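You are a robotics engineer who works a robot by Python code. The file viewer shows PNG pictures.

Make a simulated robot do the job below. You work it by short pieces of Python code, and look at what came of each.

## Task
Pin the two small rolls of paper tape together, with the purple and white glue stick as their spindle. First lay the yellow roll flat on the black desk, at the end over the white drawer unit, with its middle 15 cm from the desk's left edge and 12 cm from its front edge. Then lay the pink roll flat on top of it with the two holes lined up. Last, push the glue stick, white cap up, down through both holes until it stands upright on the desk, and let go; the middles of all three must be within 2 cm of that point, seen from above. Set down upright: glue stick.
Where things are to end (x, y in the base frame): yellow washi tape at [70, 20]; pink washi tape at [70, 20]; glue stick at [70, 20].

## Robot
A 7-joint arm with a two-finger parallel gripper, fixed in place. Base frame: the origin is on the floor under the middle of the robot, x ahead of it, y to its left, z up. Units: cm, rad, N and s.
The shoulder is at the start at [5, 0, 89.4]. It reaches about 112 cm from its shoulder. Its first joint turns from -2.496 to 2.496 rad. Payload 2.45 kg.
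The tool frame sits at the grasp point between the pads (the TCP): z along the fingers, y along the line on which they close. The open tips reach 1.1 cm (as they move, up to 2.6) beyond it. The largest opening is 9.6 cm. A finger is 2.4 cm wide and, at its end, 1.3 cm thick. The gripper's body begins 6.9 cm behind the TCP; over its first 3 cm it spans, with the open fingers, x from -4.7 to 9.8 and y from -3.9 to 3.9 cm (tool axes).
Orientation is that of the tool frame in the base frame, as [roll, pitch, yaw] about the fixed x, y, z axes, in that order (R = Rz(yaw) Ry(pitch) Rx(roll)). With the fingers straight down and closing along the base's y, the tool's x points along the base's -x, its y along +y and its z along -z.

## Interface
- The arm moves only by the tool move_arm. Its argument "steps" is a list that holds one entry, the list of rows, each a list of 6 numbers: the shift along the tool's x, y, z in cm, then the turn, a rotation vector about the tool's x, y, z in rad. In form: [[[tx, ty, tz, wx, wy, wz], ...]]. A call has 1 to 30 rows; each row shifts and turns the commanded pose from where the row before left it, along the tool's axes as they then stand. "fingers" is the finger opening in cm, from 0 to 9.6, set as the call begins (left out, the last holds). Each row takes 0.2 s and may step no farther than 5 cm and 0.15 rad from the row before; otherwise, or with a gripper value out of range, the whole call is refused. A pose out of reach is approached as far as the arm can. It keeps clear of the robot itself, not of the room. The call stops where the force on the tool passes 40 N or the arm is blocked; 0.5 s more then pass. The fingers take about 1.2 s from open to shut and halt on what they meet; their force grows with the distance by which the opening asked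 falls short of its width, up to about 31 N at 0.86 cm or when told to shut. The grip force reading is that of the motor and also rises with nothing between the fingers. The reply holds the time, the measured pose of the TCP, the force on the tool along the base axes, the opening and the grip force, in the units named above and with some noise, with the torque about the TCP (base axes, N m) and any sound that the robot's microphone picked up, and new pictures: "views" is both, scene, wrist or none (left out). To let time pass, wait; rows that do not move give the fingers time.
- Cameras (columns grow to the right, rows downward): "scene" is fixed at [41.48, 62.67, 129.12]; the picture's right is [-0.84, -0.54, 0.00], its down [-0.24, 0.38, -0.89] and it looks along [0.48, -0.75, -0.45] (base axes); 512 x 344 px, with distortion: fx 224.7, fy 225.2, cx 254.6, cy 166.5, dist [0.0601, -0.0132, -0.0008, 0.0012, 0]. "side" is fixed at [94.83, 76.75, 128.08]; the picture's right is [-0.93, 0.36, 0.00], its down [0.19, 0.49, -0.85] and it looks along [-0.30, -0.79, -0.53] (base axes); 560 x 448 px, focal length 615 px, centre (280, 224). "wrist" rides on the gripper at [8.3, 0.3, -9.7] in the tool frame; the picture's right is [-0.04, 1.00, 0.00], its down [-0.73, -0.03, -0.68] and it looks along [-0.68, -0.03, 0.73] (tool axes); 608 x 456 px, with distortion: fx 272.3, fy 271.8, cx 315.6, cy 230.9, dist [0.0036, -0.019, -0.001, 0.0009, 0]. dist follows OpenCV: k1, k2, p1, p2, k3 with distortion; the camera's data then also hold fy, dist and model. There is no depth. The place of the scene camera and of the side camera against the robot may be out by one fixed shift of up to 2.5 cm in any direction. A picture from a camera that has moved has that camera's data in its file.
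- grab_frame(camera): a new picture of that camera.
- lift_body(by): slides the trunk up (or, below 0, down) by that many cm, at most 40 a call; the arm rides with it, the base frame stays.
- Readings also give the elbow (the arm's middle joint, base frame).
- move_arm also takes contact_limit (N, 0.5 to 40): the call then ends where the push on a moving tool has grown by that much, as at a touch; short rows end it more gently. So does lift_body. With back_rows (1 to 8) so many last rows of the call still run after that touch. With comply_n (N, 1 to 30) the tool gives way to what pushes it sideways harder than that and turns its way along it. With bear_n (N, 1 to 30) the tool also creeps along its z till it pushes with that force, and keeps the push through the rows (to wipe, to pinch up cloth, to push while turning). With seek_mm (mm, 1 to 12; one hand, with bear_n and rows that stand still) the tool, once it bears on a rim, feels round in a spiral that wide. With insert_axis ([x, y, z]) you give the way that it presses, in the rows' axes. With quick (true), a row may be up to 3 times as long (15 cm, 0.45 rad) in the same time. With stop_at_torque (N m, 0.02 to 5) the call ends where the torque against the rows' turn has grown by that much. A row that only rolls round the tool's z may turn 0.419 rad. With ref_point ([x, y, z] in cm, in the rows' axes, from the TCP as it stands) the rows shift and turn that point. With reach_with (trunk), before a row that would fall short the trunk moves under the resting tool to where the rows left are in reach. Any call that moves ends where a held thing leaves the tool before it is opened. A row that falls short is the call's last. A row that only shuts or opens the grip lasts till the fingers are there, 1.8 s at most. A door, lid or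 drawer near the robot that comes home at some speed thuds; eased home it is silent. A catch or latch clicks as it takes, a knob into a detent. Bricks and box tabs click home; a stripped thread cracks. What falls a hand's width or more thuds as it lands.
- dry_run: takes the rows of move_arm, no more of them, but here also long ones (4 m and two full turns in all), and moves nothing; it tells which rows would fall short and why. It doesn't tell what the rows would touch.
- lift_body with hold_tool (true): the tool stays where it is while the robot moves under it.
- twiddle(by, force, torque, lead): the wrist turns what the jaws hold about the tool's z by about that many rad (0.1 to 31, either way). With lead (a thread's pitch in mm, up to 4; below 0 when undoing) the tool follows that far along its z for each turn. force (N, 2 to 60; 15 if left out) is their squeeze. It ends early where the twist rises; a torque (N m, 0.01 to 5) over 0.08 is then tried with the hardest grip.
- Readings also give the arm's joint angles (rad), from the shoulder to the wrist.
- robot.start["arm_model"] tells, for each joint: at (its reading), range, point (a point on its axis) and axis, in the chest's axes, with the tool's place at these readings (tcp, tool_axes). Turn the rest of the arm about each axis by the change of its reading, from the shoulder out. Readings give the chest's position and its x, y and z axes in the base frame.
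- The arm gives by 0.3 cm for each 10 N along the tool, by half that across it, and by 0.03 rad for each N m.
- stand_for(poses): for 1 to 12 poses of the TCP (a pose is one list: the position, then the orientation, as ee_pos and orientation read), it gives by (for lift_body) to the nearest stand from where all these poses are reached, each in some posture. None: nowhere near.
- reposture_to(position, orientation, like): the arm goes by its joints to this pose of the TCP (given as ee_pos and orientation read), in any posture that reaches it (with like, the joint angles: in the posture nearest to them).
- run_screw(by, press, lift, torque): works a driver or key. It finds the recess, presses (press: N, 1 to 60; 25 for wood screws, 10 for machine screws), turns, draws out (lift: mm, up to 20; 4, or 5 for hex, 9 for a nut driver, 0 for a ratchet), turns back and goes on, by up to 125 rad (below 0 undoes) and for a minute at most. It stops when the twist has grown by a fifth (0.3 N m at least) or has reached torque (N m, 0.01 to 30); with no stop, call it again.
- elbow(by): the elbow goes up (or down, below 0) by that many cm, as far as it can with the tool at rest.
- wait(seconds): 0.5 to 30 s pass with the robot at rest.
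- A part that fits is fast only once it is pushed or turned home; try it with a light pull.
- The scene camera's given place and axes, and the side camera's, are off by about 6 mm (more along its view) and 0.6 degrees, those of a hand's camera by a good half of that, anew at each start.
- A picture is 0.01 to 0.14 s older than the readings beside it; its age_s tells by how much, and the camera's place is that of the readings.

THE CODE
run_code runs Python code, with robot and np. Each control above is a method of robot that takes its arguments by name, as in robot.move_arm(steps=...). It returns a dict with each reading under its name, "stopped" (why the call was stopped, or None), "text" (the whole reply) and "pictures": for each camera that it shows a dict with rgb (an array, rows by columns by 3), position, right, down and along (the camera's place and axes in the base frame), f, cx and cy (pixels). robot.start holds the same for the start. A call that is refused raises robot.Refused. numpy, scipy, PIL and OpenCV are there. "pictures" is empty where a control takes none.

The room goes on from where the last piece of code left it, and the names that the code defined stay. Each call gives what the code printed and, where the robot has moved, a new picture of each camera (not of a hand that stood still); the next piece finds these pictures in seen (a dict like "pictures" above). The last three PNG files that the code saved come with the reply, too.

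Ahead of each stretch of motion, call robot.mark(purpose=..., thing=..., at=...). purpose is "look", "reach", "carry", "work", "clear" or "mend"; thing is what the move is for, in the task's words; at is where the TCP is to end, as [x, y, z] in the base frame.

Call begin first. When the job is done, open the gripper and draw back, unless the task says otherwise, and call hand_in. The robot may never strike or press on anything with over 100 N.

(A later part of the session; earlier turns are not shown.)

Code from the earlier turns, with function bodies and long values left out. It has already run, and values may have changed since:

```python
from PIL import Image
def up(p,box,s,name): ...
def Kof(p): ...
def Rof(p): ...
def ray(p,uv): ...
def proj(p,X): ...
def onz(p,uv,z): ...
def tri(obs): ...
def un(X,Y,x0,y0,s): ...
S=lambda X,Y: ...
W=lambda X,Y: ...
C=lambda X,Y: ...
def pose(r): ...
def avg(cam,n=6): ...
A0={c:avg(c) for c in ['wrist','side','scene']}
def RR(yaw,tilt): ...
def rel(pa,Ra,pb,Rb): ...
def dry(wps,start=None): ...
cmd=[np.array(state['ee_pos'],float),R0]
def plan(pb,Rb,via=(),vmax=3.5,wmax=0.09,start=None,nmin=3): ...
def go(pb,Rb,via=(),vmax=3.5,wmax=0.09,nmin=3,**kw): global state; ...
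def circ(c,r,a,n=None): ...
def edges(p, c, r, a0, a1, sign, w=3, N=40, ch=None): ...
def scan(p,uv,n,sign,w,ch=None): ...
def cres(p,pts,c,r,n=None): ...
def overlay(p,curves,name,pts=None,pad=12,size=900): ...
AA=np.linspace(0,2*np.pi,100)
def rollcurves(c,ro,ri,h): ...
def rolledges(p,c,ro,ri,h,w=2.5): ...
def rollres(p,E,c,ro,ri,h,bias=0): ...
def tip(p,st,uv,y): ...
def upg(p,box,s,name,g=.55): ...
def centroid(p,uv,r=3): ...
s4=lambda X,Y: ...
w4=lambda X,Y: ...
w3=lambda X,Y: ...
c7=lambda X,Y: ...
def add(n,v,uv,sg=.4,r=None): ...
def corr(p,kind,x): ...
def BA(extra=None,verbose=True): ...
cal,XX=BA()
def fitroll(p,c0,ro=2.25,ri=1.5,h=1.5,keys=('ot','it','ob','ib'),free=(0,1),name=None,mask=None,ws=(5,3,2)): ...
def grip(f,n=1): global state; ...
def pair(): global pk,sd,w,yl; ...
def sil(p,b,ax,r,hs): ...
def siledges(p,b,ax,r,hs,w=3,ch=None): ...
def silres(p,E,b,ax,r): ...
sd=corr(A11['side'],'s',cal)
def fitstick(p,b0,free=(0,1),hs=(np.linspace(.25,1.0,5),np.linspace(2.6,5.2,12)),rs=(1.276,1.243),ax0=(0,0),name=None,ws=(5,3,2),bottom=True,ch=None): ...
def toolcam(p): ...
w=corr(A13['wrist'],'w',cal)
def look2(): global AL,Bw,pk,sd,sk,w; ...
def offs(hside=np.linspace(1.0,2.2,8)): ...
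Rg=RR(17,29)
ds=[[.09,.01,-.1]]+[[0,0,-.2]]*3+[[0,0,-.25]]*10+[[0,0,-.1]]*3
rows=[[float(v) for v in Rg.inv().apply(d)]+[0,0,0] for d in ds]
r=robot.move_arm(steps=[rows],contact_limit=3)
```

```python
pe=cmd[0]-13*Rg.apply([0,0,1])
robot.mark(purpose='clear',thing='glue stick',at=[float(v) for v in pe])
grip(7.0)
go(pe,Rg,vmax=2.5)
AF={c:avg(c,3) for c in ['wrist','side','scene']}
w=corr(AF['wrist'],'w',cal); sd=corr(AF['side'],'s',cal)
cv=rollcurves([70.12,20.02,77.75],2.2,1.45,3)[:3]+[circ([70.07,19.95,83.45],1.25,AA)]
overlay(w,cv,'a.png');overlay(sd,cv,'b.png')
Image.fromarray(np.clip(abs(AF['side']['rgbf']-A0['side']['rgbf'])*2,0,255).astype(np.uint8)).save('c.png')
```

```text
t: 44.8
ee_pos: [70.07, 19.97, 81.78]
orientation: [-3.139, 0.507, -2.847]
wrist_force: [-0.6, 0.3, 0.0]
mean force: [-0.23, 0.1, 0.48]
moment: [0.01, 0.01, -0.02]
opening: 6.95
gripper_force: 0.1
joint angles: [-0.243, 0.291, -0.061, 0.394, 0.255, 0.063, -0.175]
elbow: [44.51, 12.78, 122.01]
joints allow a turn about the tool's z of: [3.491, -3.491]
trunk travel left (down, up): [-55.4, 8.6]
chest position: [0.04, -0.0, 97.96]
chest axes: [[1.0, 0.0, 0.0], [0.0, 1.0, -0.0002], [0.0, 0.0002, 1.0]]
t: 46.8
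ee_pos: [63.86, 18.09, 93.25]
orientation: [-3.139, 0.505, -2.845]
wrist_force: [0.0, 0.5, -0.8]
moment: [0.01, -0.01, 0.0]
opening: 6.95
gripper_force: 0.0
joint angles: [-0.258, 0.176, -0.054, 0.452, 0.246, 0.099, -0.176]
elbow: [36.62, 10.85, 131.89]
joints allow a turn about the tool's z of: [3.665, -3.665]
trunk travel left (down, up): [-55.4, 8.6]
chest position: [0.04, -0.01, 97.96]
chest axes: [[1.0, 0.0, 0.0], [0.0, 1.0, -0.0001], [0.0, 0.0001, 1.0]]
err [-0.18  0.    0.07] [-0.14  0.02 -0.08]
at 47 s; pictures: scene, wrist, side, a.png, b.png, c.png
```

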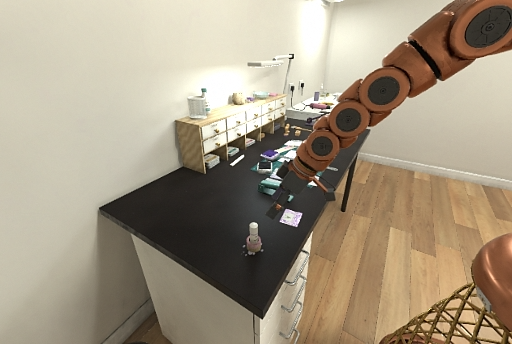

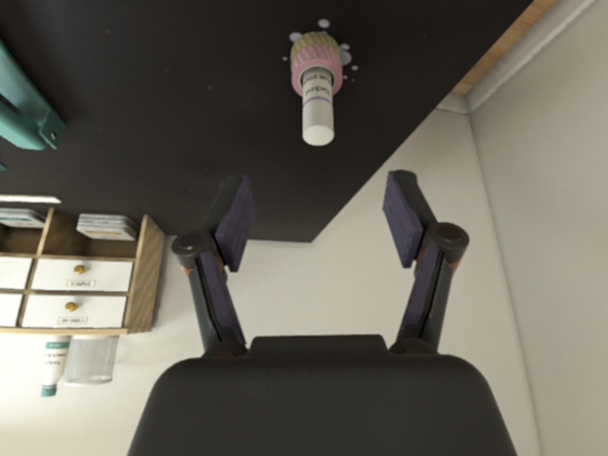

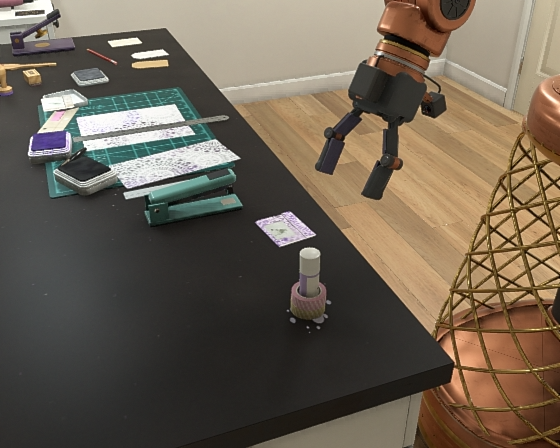

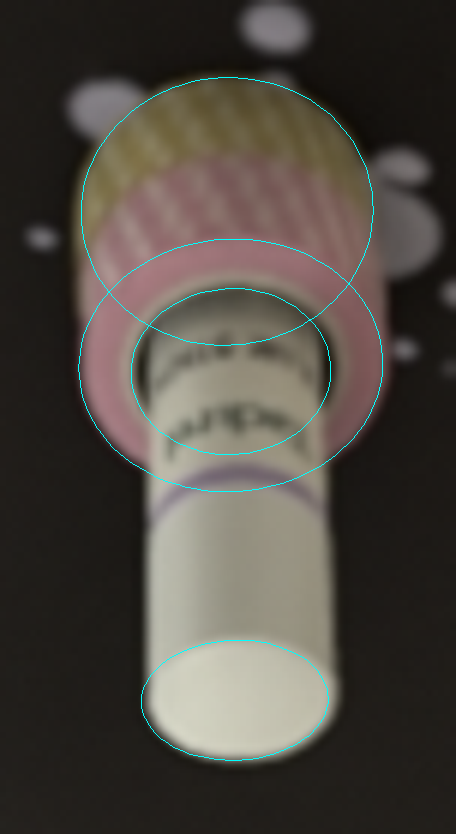

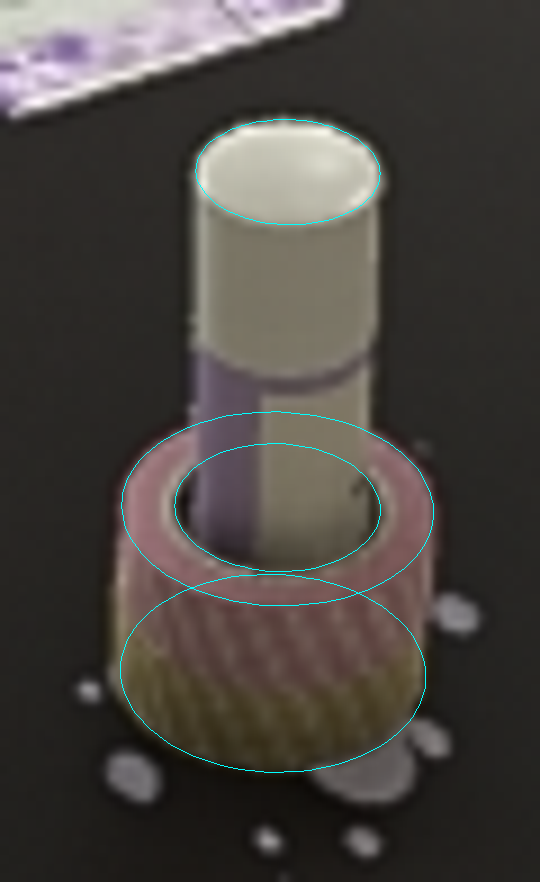

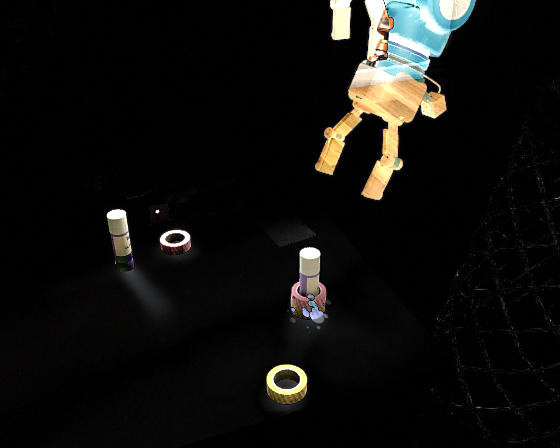

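Request:
hand_in()

```text
Handed in.
```

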